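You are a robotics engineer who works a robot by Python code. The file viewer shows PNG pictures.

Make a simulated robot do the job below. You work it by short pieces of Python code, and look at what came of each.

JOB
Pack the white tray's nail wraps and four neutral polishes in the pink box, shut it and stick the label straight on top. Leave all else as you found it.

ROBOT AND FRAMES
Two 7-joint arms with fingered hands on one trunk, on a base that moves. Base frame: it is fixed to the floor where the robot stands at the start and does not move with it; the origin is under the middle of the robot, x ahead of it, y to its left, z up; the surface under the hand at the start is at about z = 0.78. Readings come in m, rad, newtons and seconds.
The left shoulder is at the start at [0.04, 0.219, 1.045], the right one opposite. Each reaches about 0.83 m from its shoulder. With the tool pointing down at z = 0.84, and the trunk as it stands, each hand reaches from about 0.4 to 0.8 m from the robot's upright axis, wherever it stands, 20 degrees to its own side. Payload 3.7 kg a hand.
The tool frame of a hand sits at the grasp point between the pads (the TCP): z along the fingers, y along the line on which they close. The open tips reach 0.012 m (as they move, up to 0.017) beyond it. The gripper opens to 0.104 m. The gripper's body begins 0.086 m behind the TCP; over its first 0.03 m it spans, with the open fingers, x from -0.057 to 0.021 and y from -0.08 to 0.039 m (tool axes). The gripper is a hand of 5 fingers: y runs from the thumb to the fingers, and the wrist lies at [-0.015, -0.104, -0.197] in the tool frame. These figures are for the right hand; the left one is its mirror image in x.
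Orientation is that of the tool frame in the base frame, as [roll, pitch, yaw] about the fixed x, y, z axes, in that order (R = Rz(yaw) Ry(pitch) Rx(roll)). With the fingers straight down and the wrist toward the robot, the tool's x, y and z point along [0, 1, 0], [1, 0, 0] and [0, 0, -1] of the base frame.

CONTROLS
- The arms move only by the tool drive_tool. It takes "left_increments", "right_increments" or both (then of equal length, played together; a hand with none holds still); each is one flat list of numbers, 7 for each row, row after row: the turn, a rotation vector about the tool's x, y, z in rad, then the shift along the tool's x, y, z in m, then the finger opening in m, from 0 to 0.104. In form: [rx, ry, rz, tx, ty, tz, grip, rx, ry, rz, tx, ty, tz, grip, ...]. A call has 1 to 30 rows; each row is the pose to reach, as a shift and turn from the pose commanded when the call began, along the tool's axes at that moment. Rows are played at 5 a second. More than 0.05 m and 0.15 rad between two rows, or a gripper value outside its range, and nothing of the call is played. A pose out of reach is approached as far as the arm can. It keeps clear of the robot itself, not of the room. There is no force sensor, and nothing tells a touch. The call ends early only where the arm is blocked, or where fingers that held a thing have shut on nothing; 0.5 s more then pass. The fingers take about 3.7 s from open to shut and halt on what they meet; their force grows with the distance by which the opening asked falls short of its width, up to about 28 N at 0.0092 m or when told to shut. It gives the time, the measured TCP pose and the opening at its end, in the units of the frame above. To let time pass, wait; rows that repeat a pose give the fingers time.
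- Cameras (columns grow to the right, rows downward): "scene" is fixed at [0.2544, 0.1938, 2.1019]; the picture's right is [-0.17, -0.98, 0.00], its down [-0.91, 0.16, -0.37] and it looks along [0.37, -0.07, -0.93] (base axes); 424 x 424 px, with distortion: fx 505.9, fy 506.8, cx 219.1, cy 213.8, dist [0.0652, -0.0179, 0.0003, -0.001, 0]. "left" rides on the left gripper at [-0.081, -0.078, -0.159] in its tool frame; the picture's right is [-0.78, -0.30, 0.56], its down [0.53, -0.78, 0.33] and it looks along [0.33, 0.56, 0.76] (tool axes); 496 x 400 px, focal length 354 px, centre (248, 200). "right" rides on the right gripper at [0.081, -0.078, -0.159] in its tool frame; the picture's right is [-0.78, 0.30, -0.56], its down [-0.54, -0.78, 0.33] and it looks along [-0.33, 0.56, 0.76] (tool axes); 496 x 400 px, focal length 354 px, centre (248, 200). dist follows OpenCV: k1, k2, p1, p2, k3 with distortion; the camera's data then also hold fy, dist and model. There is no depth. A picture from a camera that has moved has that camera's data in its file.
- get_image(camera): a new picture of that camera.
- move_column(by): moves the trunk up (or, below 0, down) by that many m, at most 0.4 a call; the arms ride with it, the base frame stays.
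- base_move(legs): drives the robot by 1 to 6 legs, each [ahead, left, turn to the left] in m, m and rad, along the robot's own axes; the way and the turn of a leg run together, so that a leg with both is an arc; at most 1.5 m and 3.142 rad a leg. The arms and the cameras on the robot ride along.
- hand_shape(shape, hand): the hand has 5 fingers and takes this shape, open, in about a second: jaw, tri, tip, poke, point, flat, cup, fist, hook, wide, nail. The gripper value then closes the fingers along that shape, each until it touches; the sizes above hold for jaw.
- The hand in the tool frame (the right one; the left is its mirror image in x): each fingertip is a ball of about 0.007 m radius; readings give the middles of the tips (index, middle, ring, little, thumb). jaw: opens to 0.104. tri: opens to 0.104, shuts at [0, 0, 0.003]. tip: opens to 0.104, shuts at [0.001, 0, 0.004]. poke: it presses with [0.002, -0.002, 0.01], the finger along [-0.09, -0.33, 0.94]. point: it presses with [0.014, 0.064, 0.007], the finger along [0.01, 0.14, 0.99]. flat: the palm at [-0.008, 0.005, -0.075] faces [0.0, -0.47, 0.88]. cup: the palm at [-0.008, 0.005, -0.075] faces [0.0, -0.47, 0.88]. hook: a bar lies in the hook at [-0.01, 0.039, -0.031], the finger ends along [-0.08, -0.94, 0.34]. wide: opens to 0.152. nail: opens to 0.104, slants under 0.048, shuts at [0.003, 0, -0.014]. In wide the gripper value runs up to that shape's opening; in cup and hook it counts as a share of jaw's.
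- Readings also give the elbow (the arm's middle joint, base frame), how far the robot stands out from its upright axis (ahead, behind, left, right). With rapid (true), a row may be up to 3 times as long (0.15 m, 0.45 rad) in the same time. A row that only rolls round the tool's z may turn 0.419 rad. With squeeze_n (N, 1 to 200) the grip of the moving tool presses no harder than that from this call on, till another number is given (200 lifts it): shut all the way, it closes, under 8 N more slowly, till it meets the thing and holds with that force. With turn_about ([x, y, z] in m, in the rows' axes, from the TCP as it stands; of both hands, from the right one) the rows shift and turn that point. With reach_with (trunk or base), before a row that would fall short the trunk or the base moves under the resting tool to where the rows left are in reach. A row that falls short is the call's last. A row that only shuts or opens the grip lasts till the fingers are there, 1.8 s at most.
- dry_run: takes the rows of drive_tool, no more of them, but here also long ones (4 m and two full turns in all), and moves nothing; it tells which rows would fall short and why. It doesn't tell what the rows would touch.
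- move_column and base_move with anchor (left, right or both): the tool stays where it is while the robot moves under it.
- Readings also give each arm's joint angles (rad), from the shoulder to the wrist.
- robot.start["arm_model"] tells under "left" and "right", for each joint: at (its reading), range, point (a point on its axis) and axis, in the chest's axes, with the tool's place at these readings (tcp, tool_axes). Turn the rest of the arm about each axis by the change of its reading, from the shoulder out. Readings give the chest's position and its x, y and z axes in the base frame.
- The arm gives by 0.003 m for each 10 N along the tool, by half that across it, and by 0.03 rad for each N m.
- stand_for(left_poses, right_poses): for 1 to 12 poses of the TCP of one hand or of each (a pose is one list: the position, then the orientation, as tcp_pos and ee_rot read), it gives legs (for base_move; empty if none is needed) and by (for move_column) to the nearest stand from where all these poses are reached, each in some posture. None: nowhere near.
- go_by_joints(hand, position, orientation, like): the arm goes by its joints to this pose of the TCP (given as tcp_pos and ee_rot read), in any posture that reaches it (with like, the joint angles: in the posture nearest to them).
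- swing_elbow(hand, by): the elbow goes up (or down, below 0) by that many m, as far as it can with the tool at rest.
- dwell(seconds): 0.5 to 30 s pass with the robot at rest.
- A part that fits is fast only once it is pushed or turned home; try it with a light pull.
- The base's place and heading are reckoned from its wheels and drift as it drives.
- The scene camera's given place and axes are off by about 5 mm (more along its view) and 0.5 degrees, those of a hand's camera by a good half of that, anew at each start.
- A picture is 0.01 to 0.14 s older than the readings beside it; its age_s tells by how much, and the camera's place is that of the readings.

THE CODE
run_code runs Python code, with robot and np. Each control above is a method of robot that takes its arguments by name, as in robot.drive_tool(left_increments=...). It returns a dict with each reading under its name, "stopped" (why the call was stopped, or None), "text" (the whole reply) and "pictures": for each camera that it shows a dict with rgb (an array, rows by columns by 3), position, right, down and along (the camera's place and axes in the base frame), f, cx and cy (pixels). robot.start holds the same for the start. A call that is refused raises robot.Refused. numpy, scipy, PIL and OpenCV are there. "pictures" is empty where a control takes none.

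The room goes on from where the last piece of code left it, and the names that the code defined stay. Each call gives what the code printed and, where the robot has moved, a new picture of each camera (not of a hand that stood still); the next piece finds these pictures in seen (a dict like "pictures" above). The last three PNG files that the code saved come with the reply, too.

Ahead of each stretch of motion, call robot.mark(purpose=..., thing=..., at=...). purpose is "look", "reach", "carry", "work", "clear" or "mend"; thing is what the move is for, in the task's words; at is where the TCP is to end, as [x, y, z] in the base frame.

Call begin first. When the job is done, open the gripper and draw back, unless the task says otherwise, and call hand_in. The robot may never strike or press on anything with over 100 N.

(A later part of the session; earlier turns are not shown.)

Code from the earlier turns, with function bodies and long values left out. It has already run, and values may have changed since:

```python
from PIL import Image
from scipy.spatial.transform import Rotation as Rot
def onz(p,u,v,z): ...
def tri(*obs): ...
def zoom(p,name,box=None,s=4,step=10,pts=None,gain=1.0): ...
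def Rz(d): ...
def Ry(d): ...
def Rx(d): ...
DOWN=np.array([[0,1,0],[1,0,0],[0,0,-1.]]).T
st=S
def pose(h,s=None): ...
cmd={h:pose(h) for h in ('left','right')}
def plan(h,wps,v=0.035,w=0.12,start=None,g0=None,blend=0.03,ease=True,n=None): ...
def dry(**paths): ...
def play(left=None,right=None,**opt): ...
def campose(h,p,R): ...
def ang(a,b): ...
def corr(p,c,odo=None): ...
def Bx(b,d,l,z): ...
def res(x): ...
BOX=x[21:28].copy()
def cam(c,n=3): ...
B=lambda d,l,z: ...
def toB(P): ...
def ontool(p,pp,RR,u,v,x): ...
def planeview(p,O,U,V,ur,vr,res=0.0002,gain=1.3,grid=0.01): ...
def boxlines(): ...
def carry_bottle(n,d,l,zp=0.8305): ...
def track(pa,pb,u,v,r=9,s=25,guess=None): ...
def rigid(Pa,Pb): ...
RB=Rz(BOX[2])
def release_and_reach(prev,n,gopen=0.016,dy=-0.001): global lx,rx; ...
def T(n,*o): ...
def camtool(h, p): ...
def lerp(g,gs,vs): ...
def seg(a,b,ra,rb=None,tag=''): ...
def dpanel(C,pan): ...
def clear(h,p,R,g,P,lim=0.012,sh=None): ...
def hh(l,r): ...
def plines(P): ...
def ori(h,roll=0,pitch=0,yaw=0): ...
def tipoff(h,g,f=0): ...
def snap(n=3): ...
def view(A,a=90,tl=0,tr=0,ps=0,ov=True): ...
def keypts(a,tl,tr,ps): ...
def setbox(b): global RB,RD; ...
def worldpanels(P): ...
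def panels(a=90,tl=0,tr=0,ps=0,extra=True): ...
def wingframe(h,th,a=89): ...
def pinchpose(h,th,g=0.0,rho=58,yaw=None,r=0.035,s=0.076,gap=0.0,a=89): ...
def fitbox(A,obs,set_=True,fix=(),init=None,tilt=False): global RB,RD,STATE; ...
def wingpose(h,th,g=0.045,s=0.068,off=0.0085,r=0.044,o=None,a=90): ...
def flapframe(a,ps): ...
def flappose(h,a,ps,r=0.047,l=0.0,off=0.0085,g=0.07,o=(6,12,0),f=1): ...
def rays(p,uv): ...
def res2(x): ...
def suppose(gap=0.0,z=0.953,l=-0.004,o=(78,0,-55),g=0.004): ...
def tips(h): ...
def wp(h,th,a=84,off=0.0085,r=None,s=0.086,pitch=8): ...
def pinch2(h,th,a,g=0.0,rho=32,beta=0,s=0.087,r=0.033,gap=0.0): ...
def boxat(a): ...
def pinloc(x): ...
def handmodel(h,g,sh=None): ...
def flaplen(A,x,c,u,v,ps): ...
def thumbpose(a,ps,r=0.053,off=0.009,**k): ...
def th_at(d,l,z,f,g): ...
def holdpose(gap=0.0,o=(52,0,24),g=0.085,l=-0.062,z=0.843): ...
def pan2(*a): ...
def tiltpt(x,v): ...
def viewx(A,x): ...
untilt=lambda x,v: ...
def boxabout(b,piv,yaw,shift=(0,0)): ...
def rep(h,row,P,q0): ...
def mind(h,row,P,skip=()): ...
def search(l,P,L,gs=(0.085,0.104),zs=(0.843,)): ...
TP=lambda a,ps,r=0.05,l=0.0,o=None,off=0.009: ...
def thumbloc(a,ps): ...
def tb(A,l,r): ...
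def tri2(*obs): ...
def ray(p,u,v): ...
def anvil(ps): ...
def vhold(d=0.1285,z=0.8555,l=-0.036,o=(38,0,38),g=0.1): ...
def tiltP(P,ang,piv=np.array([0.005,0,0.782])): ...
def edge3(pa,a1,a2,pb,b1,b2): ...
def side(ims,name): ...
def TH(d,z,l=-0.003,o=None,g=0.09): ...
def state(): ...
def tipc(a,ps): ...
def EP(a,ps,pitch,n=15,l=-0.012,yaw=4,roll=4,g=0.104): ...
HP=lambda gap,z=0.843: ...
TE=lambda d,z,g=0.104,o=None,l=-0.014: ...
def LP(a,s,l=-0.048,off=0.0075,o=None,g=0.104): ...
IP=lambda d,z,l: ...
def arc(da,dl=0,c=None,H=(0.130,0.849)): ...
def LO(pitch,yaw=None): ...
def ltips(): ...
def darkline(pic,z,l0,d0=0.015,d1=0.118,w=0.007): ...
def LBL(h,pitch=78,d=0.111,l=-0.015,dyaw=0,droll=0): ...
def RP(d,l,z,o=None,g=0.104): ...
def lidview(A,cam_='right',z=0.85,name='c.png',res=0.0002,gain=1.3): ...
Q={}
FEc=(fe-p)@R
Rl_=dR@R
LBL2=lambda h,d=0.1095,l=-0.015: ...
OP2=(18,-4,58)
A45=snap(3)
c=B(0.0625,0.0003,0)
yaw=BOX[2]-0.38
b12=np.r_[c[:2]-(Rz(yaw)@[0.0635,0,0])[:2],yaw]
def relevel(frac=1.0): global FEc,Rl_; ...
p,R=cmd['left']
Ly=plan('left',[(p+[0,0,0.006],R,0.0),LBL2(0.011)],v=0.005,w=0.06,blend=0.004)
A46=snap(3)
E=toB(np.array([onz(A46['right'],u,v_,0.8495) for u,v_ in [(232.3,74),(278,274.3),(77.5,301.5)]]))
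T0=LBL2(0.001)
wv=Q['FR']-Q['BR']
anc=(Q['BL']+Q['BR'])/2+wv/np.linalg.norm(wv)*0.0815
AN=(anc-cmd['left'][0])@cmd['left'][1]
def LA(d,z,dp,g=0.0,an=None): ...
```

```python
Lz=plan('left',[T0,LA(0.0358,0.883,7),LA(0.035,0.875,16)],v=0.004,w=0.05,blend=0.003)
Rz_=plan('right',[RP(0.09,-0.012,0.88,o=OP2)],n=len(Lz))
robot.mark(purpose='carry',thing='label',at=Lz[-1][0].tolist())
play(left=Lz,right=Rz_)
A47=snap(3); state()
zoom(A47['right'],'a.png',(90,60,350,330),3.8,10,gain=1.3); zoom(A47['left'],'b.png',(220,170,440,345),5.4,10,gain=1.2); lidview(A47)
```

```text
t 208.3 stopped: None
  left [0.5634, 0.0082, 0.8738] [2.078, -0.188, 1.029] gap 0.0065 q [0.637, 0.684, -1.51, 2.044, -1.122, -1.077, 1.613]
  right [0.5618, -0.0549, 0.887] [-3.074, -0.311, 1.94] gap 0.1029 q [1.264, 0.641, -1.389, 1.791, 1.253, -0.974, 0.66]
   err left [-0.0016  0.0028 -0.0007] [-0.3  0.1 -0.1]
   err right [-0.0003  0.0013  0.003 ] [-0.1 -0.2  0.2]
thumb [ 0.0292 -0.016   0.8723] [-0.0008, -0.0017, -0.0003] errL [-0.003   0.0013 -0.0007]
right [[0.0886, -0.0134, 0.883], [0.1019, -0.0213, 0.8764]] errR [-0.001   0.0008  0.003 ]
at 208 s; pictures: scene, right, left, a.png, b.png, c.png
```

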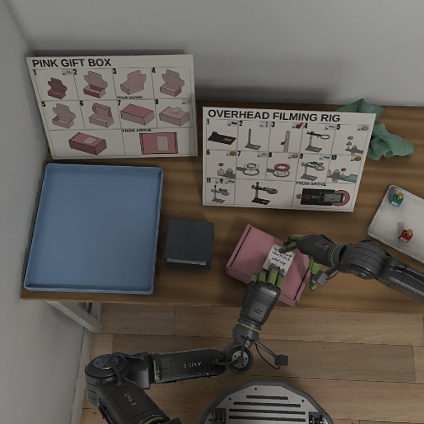

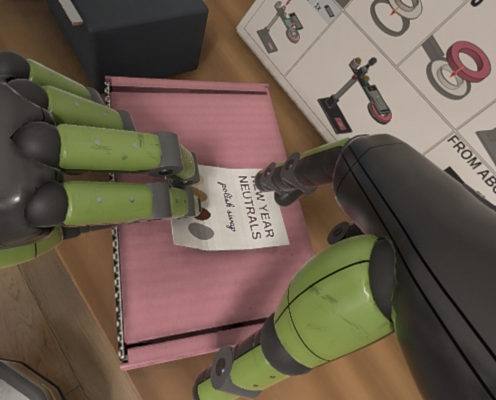

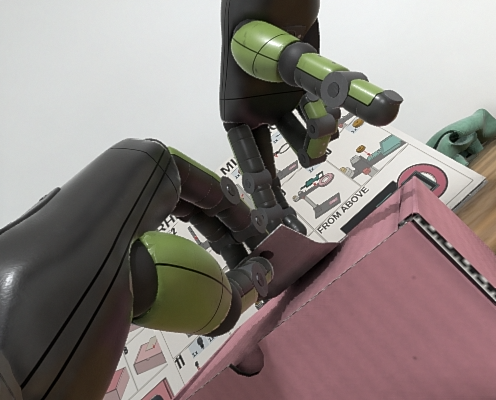

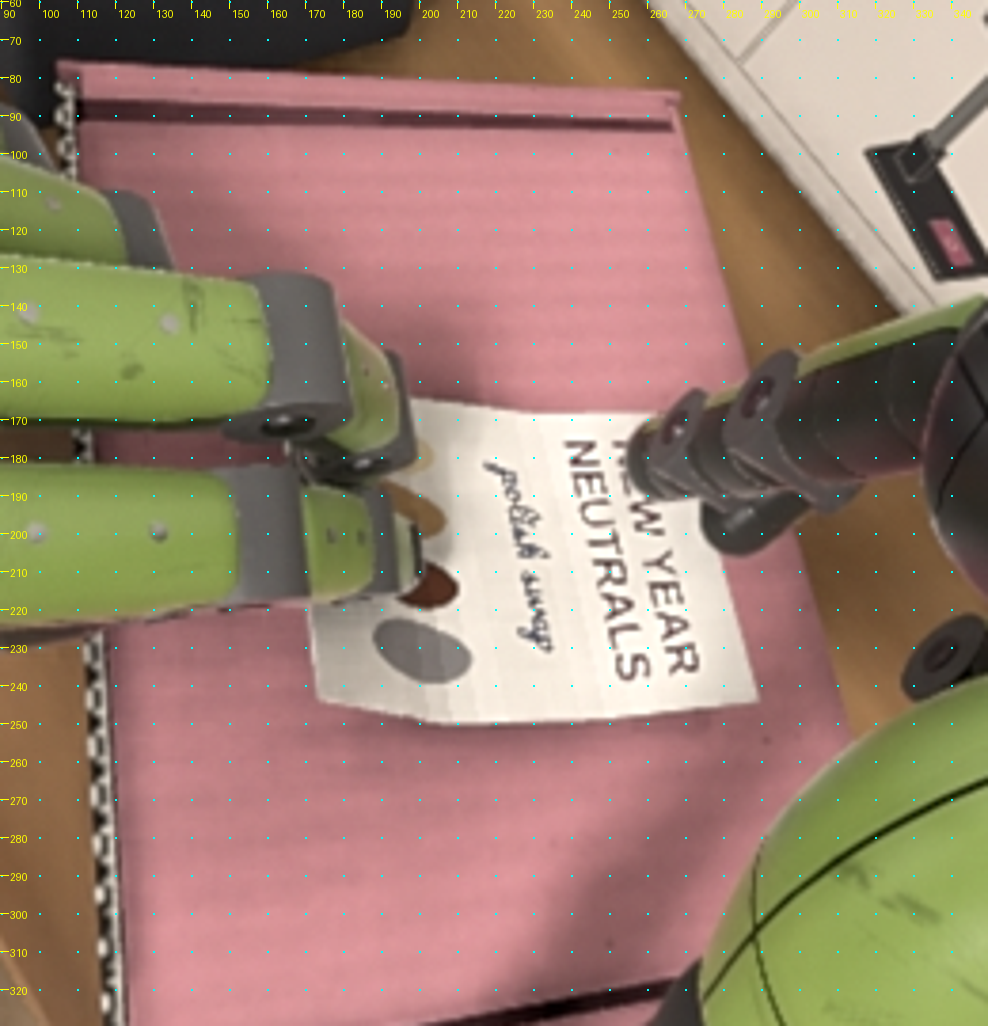

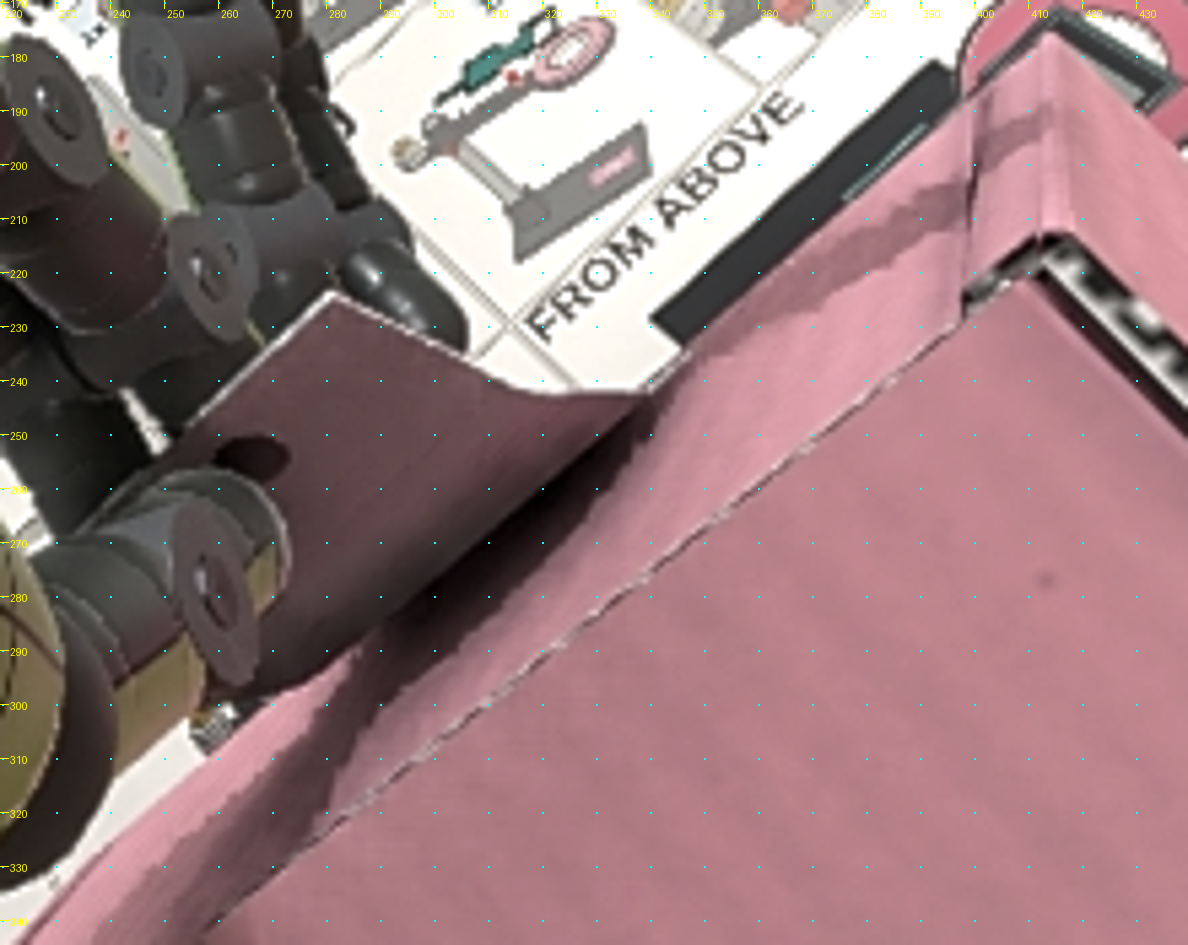

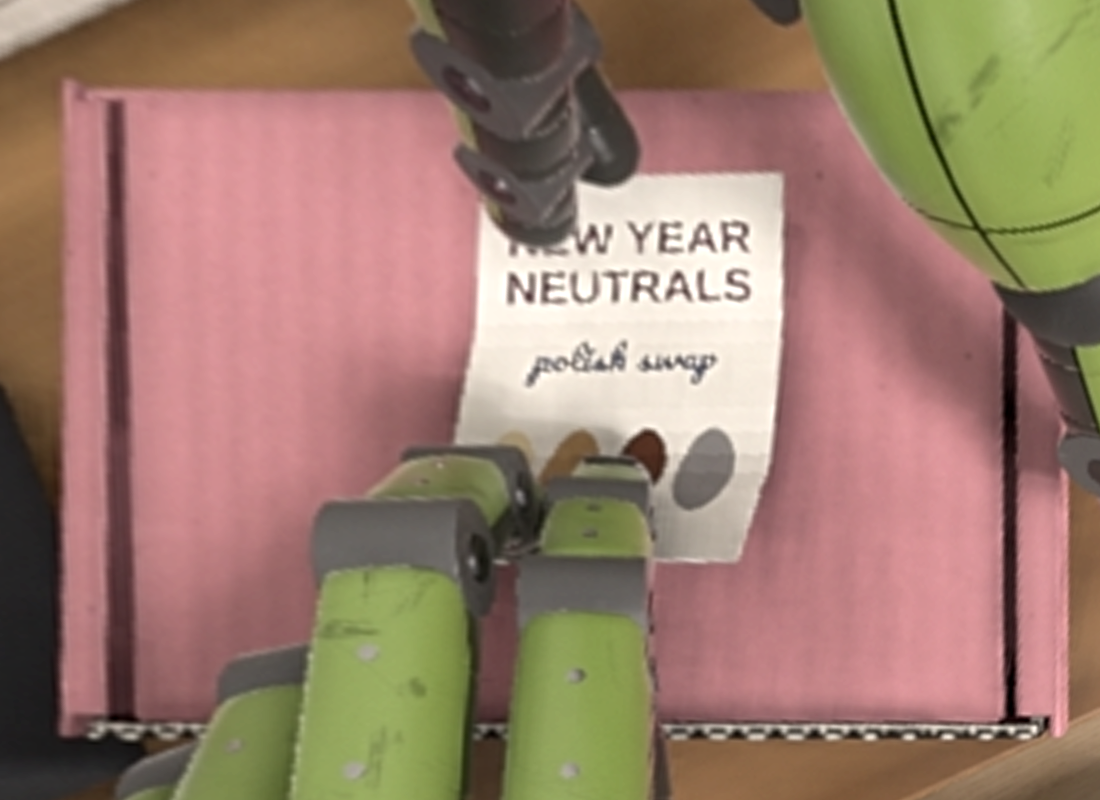

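```python
p,R=cmd['left']; print(np.degrees(Rot.from_matrix(RB.T@R@DOWN.T).as_euler('yxz')))
OP3=(20,-4,58)
def RM(d,l,z,o=OP3):
    R=ori('right',*o); return B(d,l,z)-R@tipoff('right',0.104,1),R,0.104
RPz=RM(0.099,-0.026,0.8525); print(toB(RPz[0]+RPz[1]@tipoff('right',0.104,0)))
def LTH(d,z,pitch,g=0.02,roll=10,yaw=-7,l=-0.016):
    R=ori('left',roll,pitch,yaw); return B(d,l,z)-R@tipoff('left',g,4),R,g
q=np.array(st['left_joint angles'])
for pt in (58,45,30,20,12):
    row=LTH(0.025,0.860,pt); print(pt,rep('left',row,pan2(0,90,90,90),q),hh(row,RPz),toB(row[0]+row[1]@tipoff('left',0.02,0)))
```

```text
[-60.8672  11.0882   6.1749]
[ 0.0847 -0.017   0.8587]
58 l e0.0000 m(0.45, 3) q[ 0.59  0.69 -1.42  2.06 -1.04 -1.07  1.89] | front/thm:0.2 front/tht:0.2 lid/tht:1.5 flap/tht:3.4 flap/thm:3.9 lid/thm:3.9 (31, 'f0t', 'f0m') [ 0.0462 -0.0168  0.8928]
45 l e0.0000 m(0.36, 3) q[ 0.71  0.72 -1.41  2.15 -0.61 -1.04  1.68] | lid/tht:1.5 front/tht:4.6 front/thm:5.1 flap/tht:7.3 flap/thm:8.7 lid/thm:8.7 (24, 'f0t', 'f0m') [ 0.0529 -0.0169  0.8873]
30 l e0.0000 m(0.35, 3) q[ 0.91  0.72 -1.43  2.17 -0.11 -1.07  1.5 ] | lid/tht:1.5 front/tht:8.9 (16, 'f0t', 'f0m') [ 0.0589 -0.0176  0.8794]
20 l e0.0000 m(0.39, 3) q[ 1.01  0.7  -1.41  2.13  0.21 -1.08  1.38] | lid/tht:1.5 (10, 'f0m', 'f0m') [ 0.0616 -0.0183  0.8734]
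12 l e0.0001 m(0.45, 3) q[ 1.05  0.67 -1.36  2.07  0.45 -1.12  1.24] | lid/tht:1.5 lid/f1t:7.3 (6, 'f0m', 'f0m') [ 0.063  -0.019   0.8684]
at 208 s; pictures: none, as the robot has not moved
```

```python
Ra2=plan('right',[RM(0.099,-0.026,0.864),RPz],v=0.006,blend=0.004)
robot.mark(purpose='work',thing='label (press it on the lid)',at=RPz[0].tolist())
hold=[(p,R,0.0)]*len(Ra2)
La2=plan('left',[LTH(0.0255,0.8612,56)],n=5,ease=False)
La3=plan('left',[LTH(0.0245,0.8605,30)],start=La2[-1][:2],g0=0.02,w=0.06)
print(RB.T@(La2[-1][0]-p))
play(left=hold+La2+La3,right=Ra2)
A48=snap(3); state()
zoom(A48['right'],'a.png',(90,60,350,330),3.8,10,gain=1.3); zoom(A48['left'],'b.png',(200,150,440,365),5,10,gain=1.2)
```

```text
[0.0003 0.0048 0.0042]
t 212.9 stopped: None
  left [0.5724, 0.0068, 0.8722] [2.612, 0.178, 1.042] gap 0.0193 q [0.885, 0.735, -1.41, 2.178, -0.12, -1.059, 1.499]
  right [0.5557, -0.0558, 0.8678] [-3.093, -0.351, 1.948] gap 0.1029 q [1.206, 0.667, -1.389, 1.798, 1.241, -0.906, 0.637]
   err left [-0.0005  0.0016 -0.0005] [-0.3 -0.2 -0.1]
   err right [0.0008 0.0013 0.0055] [ 0.5 -1.   0.3]
thumb [ 0.0249 -0.0154  0.8604] [-0.0006, -0.0179, 0.0035] errL [-0.0013  0.001  -0.0005]
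right [[0.0841, -0.0177, 0.8652], [0.0977, -0.0249, 0.8583]] errR [-0.0001  0.0015  0.0055]
at 213 s; pictures: scene, right, left, a.png, b.png
```

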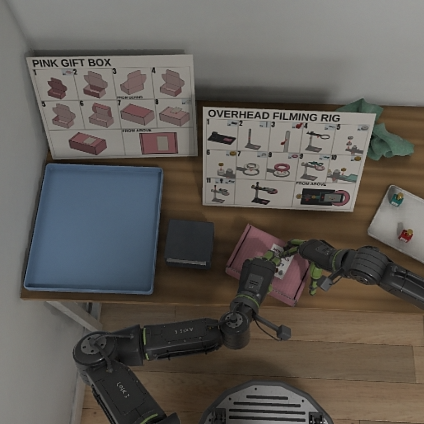

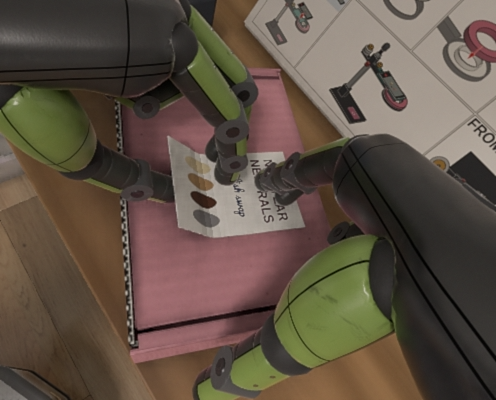

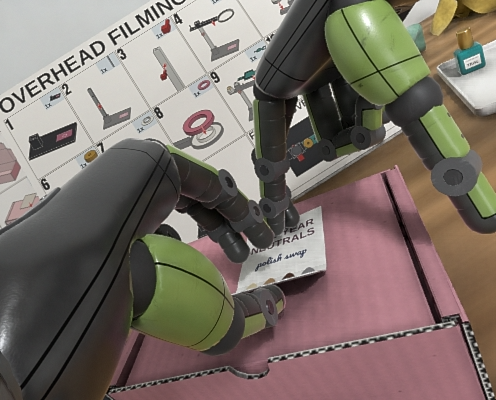

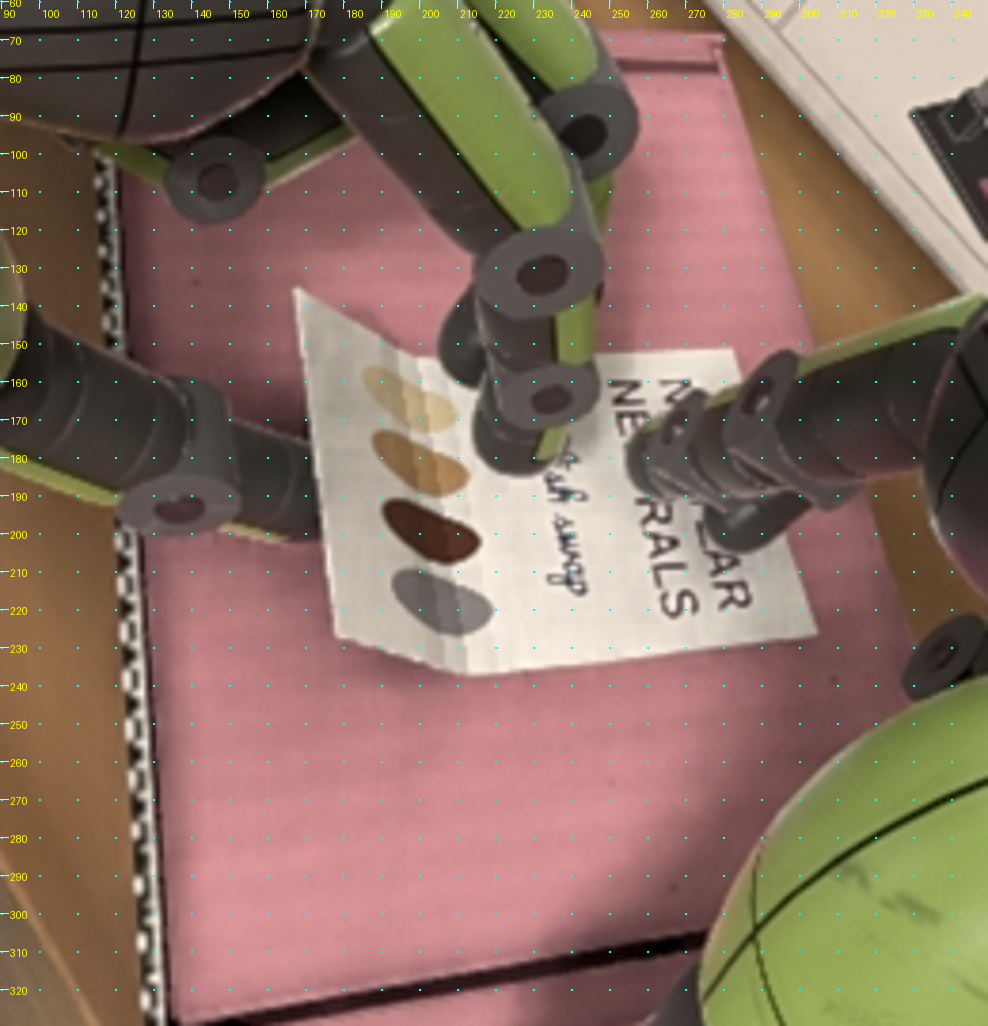

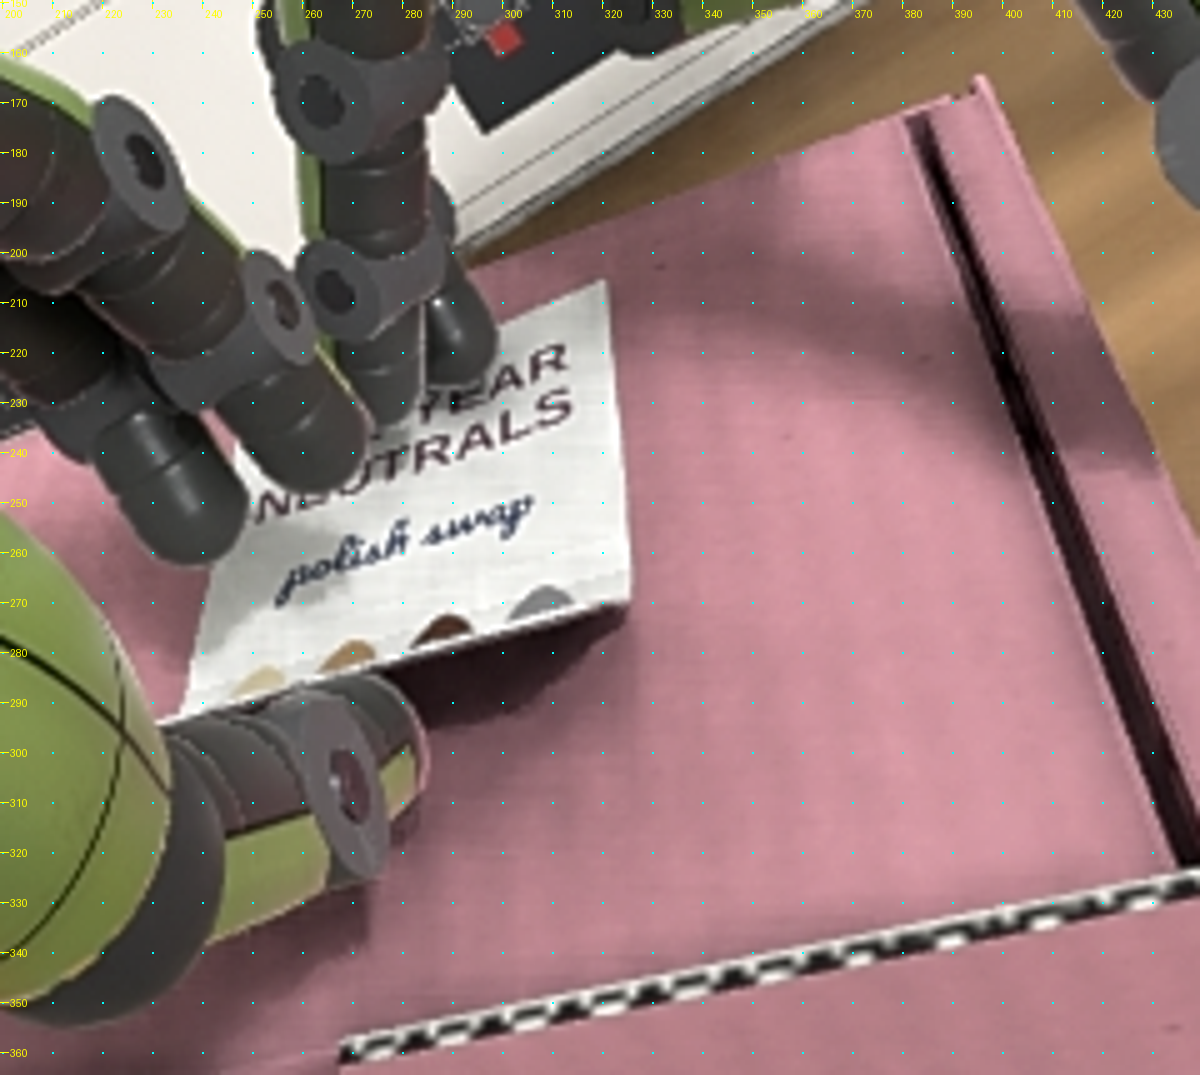

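```python
Lb2=plan('left',[LTH(0.023,0.8595,17),LTH(0.018,0.859,10)],v=0.002,w=0.06,blend=0)
print([hh(r_,RPz)[0] for r_ in Lb2])
robot.mark(purpose='clear',thing='label (roll the thumb off it)',at=Lb2[-1][0].tolist())
play(left=Lb2)
A49=snap(3); state()
zoom(A49['right'],'a.png',(90,60,350,330),3.8,10,gain=1.3); zoom(A49['left'],'b.png',(200,150,440,365),5,10,gain=1.2)
```

```text
[16, 14, 13, 11, 10, 10, 10, 10]
t 214.8 stopped: None
  left [0.5705, 0.0078, 0.8654] [2.958, 0.175, 1.048] gap 0.021 q [1.11, 0.696, -1.429, 2.082, 0.485, -1.101, 1.283]
   err left [0.0005 0.0012 0.0002] [-0.3 -0.4  0.3]
thumb [ 0.0192 -0.0144  0.8597] [0.0001, -0.0179, 0.0025] errL [-0.0003  0.0013  0.0002]
right [[0.0843, -0.0179, 0.8647], [0.0977, -0.0232, 0.858]] errR [0.0001 0.0013 0.0051]
at 215 s; pictures: scene, left, a.png, b.png
```

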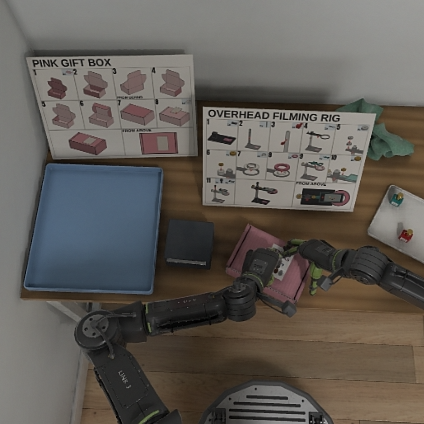

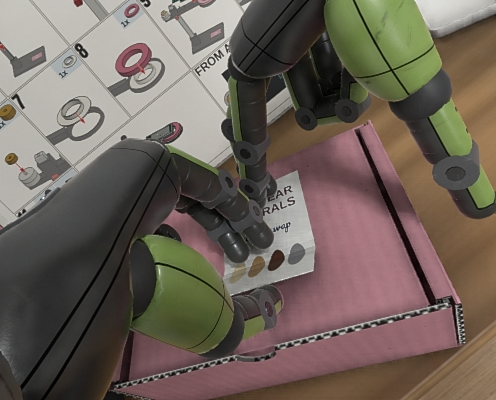

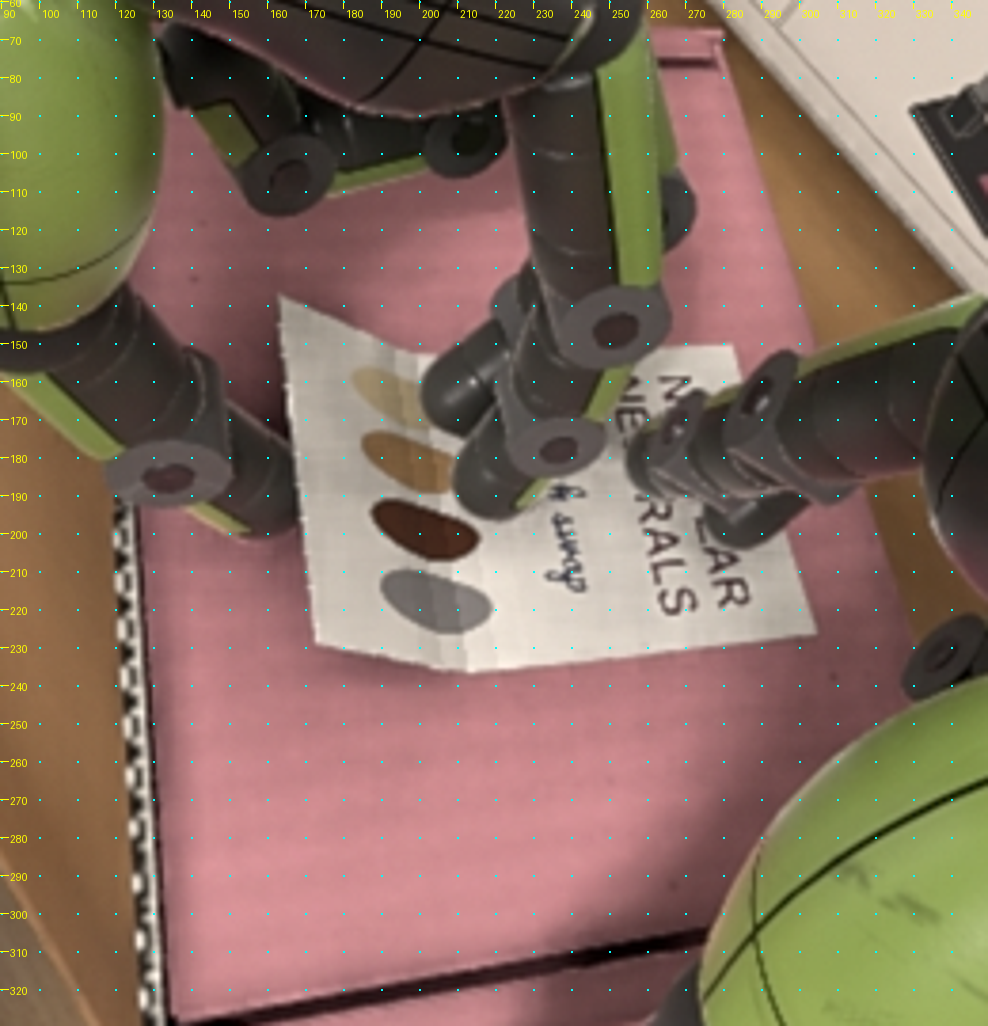

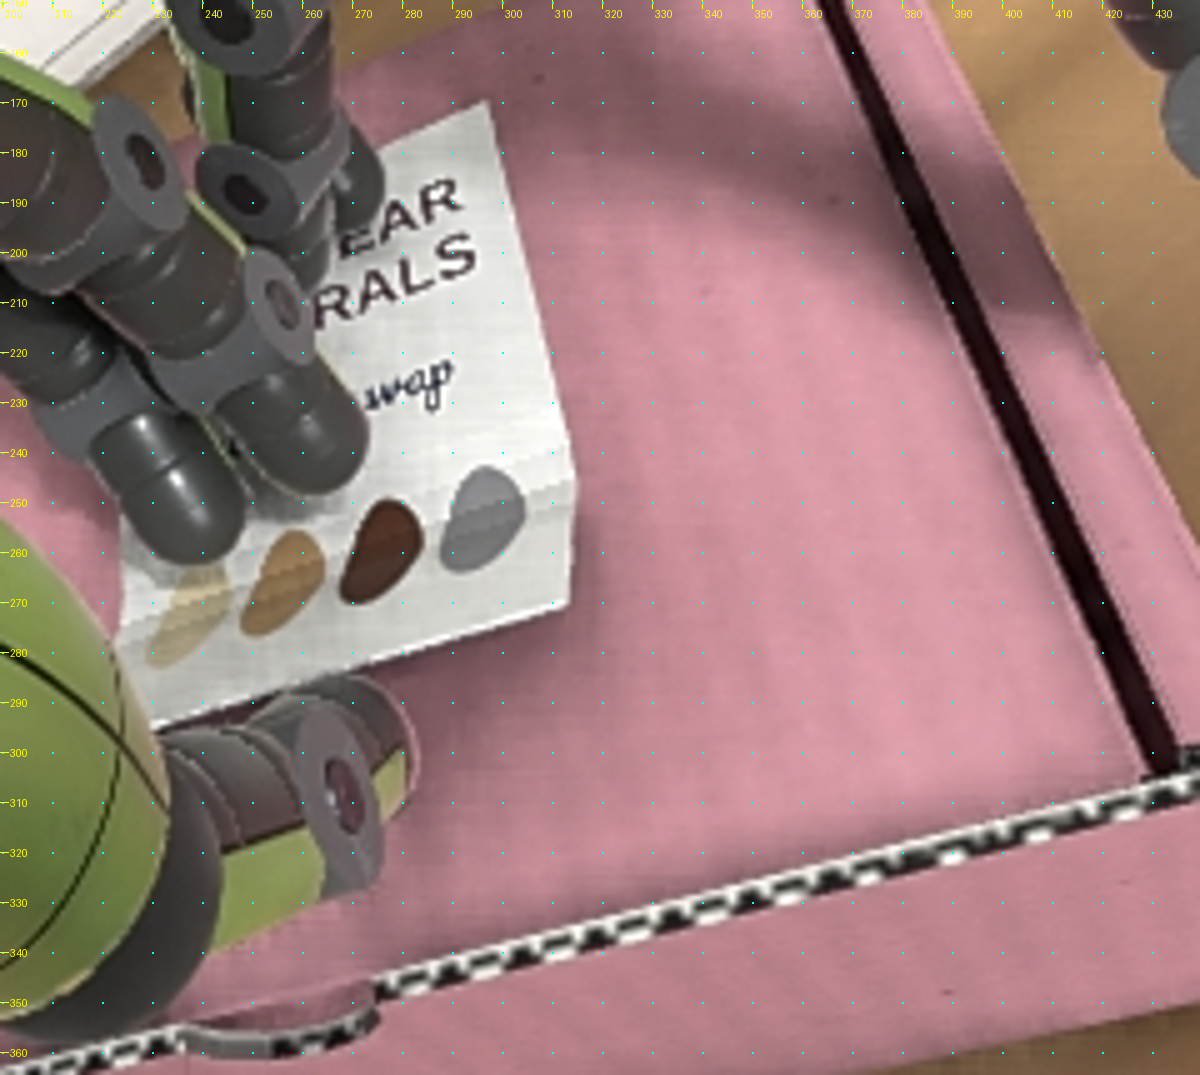

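```python
def LFI(d,z,pitch=0,g=0.06,roll=0,yaw=-7,l=-0.016):
    R=ori('left',roll,pitch,yaw); return B(d,l,z)-R@(tipoff('left',g,0)+tipoff('left',g,1))/2,R,g
Lc2=plan('left',[LFI(0.055,0.868,pitch=7,g=0.036,roll=5,l=-0.010)],n=5)
print([hh(r_,RPz)[0] for r_ in Lc2],[clear('left',*r_,pan2(0,90,90,90),0.002) for r_ in Lc2])
play(left=Lc2)
A50=snap(3); state()
zoom(A50['right'],'a.png',(90,60,350,330),3.8,10,gain=1.3); zoom(A50['left'],'b.png',(200,150,440,365),5,10,gain=1.2)
```

```text
[10, 10, 10, 10, 10] ['lid/tht:0.9', 'lid/tht:1.8', 'front/tht:0.2', 'front/tht:0.1', 'front/tht:0.5']
t 216.2 stopped: None
  left [0.5627, 0.012, 0.8688] [3.015, 0.086, 1.048] gap 0.036 q [1.162, 0.656, -1.447, 2.096, 0.545, -1.225, 1.243]
   err left [-0.0006  0.0011  0.0001] [-0.1 -0.3  0.2]
thumb [ 0.0035 -0.0161  0.8636] [0.0001, -0.0245, 0.0021] errL [-0.0011  0.0005  0.0001]
right [[0.0844, -0.0179, 0.865], [0.0995, -0.0249, 0.8582]] errR [0.0001 0.0014 0.0053]
at 216 s; pictures: scene, left, a.png, b.png
```

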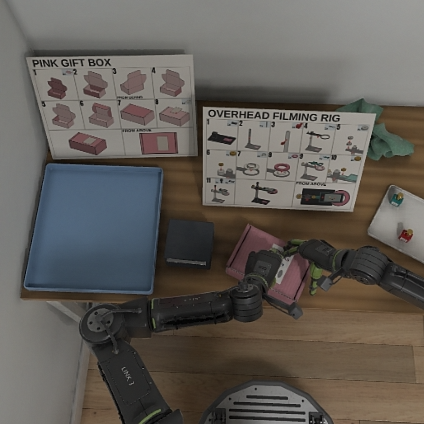

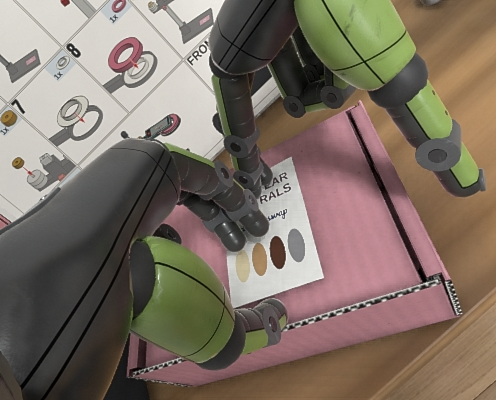

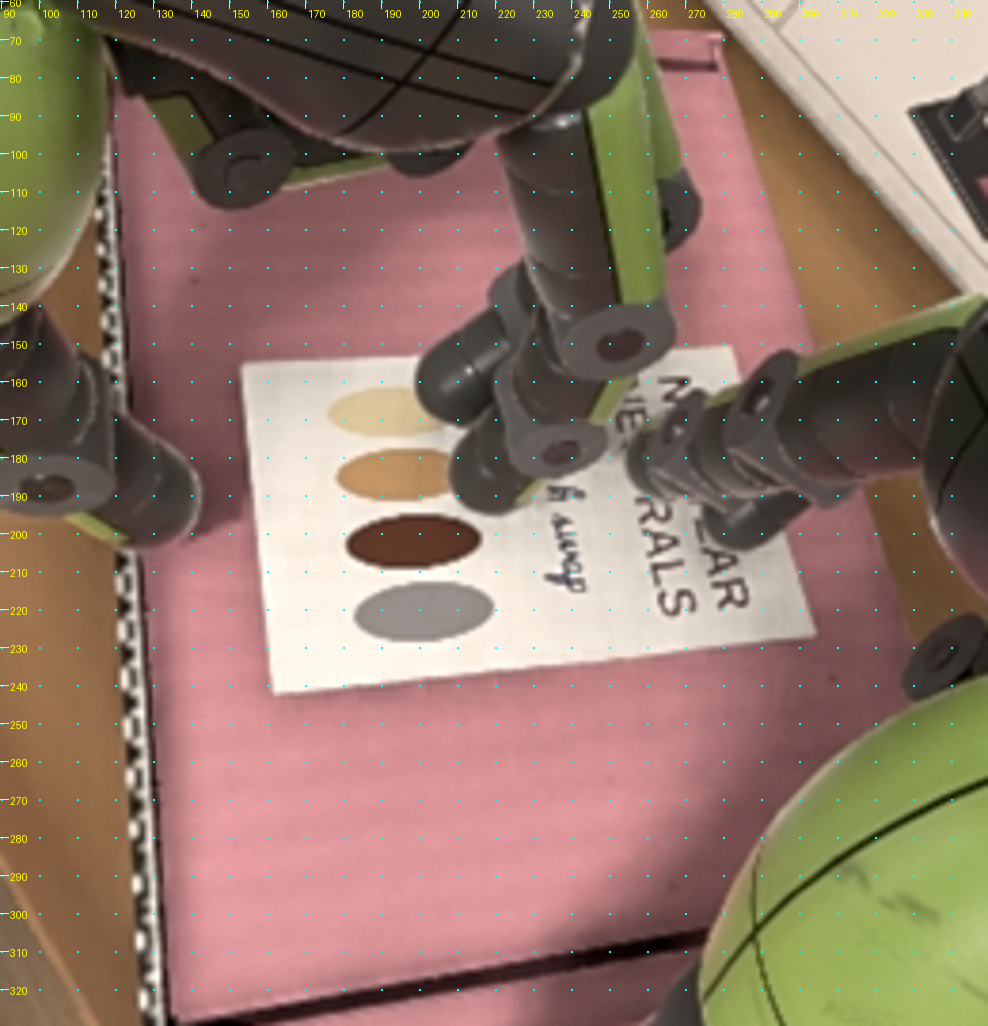

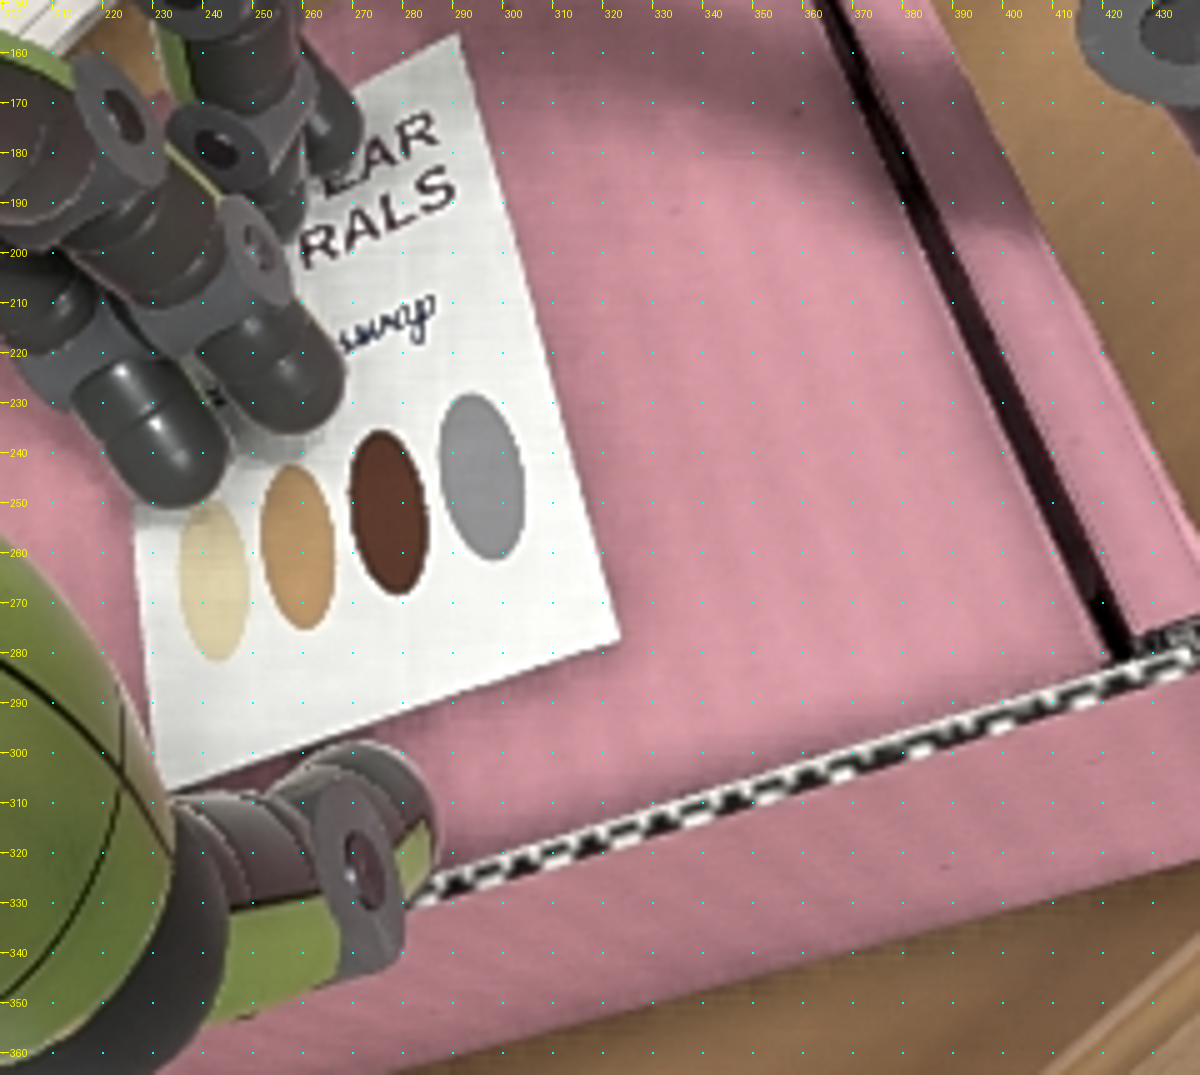

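```python
pR,RR_=cmd['right']
Rb2=plan('right',[(pR+[0,-0.004,0.02],RR_,None),(np.array([0.50,-0.27,0.99]),Rz(-8)@Rx(15)@Ry(-20)@DOWN,None)],v=0.02,blend=0.015)
PP=lambda d,z:LFI(d,z,pitch=-6,g=0.05,roll=0,yaw=-3,l=-0.016)
p,R=cmd['left']
Ld2=[(p,R,0.036)]*3
seg_=plan('left',[PP(0.066,0.866),PP(0.066,0.8535)],v=0.007,w=0.08,blend=0.005); Ld2+=seg_+[seg_[-1]]*2
seg_=plan('left',[PP(0.064,0.866),PP(0.037,0.866),PP(0.036,0.8535)],start=Ld2[-1][:2],g0=0.05,v=0.008,blend=0.006); Ld2+=seg_+[seg_[-1]]*2
Ld2+=plan('left',[PP(0.036,0.868),(B(0.0645,0.0,0.875),ori('left',0,0,0),0.07)],start=Ld2[-1][:2],g0=0.05,v=0.012,blend=0.008)
hs=[hh(Ld2[i],Rb2[min(i,len(Rb2)-1)])[0] for i in range(len(Ld2))]; print(len(Ld2),len(Rb2),hs); assert min(hs)>5
dry(right=Rb2); dry(left=Ld2)
```

```text
30 15 [10, 14, 29, 44, 59, 67, 73, 87, 102, 117, 130, 143, 154, 162, 168, 170, 172, 175, 177, 179, 179, 179, 176, 174, 176, 178, 180, 183, 185, 187]
every row is in reach
right fingertips at the last pose, as now bent (base frame): [[0.556, -0.274, 1.01], [0.555, -0.29, 1.005], [0.47, -0.303, 1.032], [0.465, -0.314, 1.036], [0.447, -0.257, 0.97]]
every row is in reach
left fingertips at the last pose, as now bent (base frame): [[0.614, -0.022, 0.871], [0.625, -0.008, 0.871], [0.609, 0.025, 0.929], [0.615, 0.034, 0.936], [0.579, 0.015, 0.872]]
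at 216 s; pictures: scene
```

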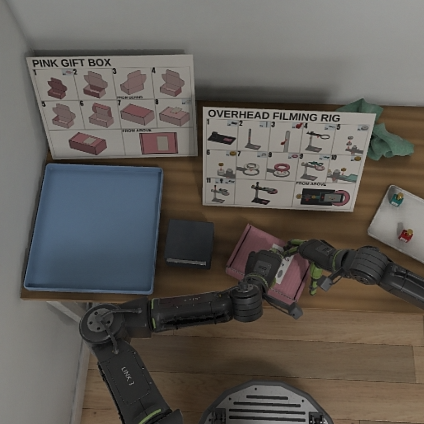

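```python
Ld2=[(p,R,0.036)]*2+plan('left',[PP(0.066,0.866),PP(0.066,0.852)],v=0.007,w=0.08,blend=0.005)
robot.mark(purpose='work',thing='label (press it down)',at=Ld2[-1][0].tolist())
Rb2=plan('right',[(pR+[0,-0.004,0.02],RR_,None),(np.array([0.50,-0.27,0.99]),Rz(-8)@Rx(15)@Ry(-20)@DOWN,None)],n=len(Ld2)+2,blend=0.015)
play(left=Ld2,right=Rb2); print(tips('left')[[0,1,4]])
Le2=plan('left',[PP(0.064,0.866),PP(0.037,0.866),PP(0.036,0.852)],v=0.008,blend=0.006)
robot.mark(purpose='work',thing='label (press it down)',at=Le2[-1][0].tolist())
play(left=Le2+[Le2[-1]]*2); print(tips('left')[[0,1,4]])
A51=snap(3); zoom(A51['left'],'a.png',None,2.4,20,gain=1.2); zoom(A51['right'],'b.png',None,2.4,20,gain=1.3)
```

```text
t 219.5 stopped: None
  left [0.5642, 0.0036, 0.864] [-3.048, 0.002, 0.974] gap 0.0488 q [1.265, 0.534, -1.457, 1.913, 0.846, -1.307, 1.021]
  right [0.4997, -0.2705, 0.9921] [2.792, -0.26, 1.439] gap 0.1029 q [1.145, 1.424, -1.168, 2.347, 0.747, -0.864, 1.262]
   err left [-0.0005 -0.0007  0.0046] [-0.5 -0.5 -0.1]
   err right [-0.0003 -0.0005  0.0021] [-0.1 -0.   0.4]
[[ 0.0646 -0.0259  0.8567]
 [ 0.0642 -0.0067  0.8568]
 [ 0.0005 -0.0203  0.8639]]
t 221.9 stopped: None
  left [0.5412, 0.0219, 0.8612] [-3.043, 0.001, 0.974] gap 0.0496 q [1.255, 0.595, -1.473, 2.03, 0.824, -1.333, 1.079]
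   err left [ 0.0005 -0.0005  0.0018] [-0.2 -0.3 -0.1]
[[ 0.0352 -0.0251  0.8538]
 [ 0.0343 -0.0069  0.8541]
 [-0.0289 -0.0196  0.8613]]
at 222 s; pictures: scene, right, left, a.png, b.png
```

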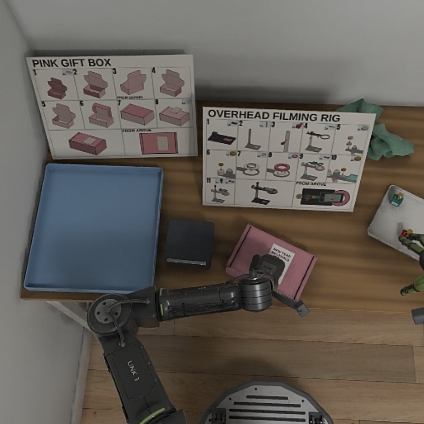

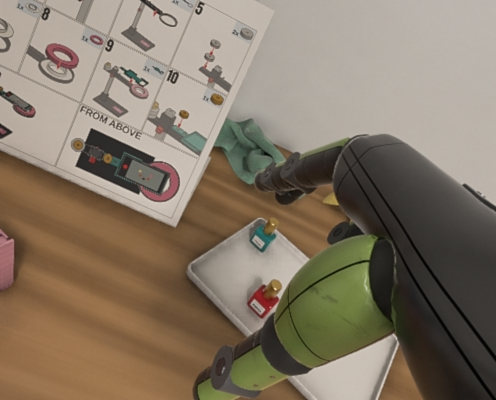

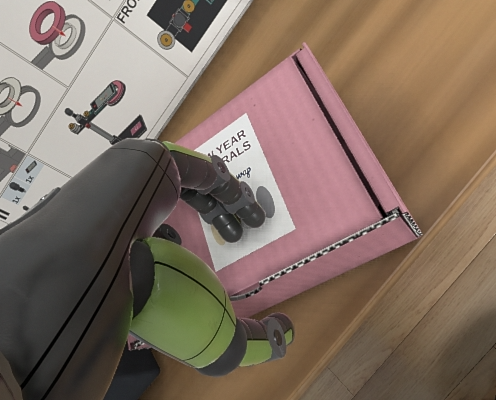

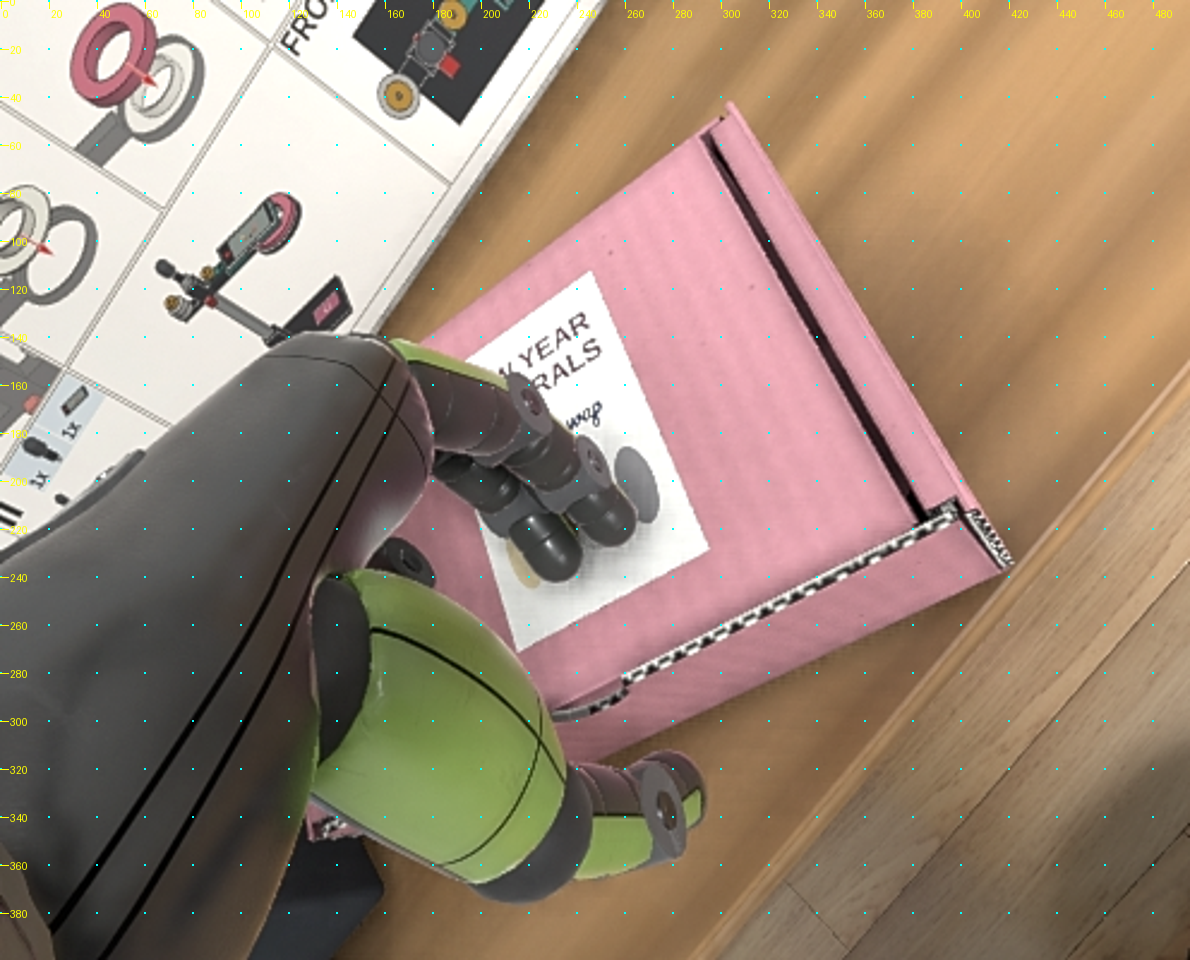

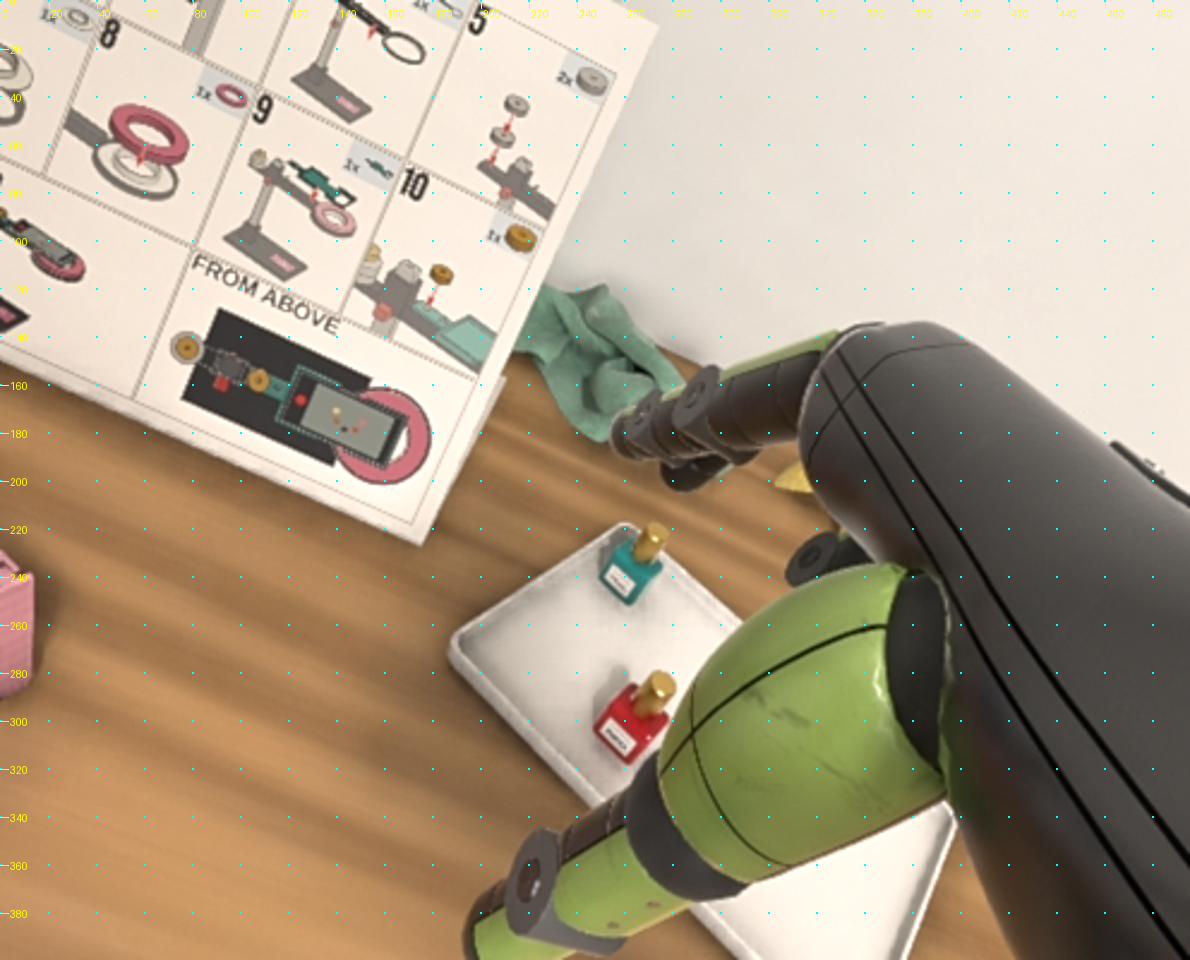

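```python
A52=snap(3)
Image.fromarray(A52['left']['rgb'].astype(np.uint8)).resize((992,800),Image.LANCZOS).save('a.png')
Image.fromarray(A52['right']['rgb'].astype(np.uint8)).resize((992,800),Image.LANCZOS).save('b.png')
Image.fromarray(A52['scene']['rgb'].astype(np.uint8)).resize((1272,1272),Image.LANCZOS).save('c.png')
print(tips('left'))
```

```text
[[ 0.0352 -0.0251  0.8538]
 [ 0.0343 -0.0069  0.8541]
 [ 0.0009  0.0073  0.9172]
 [ 0.0001  0.0182  0.9231]
 [-0.0289 -0.0196  0.8613]]
at 222 s; pictures: a.png, b.png, c.png
```

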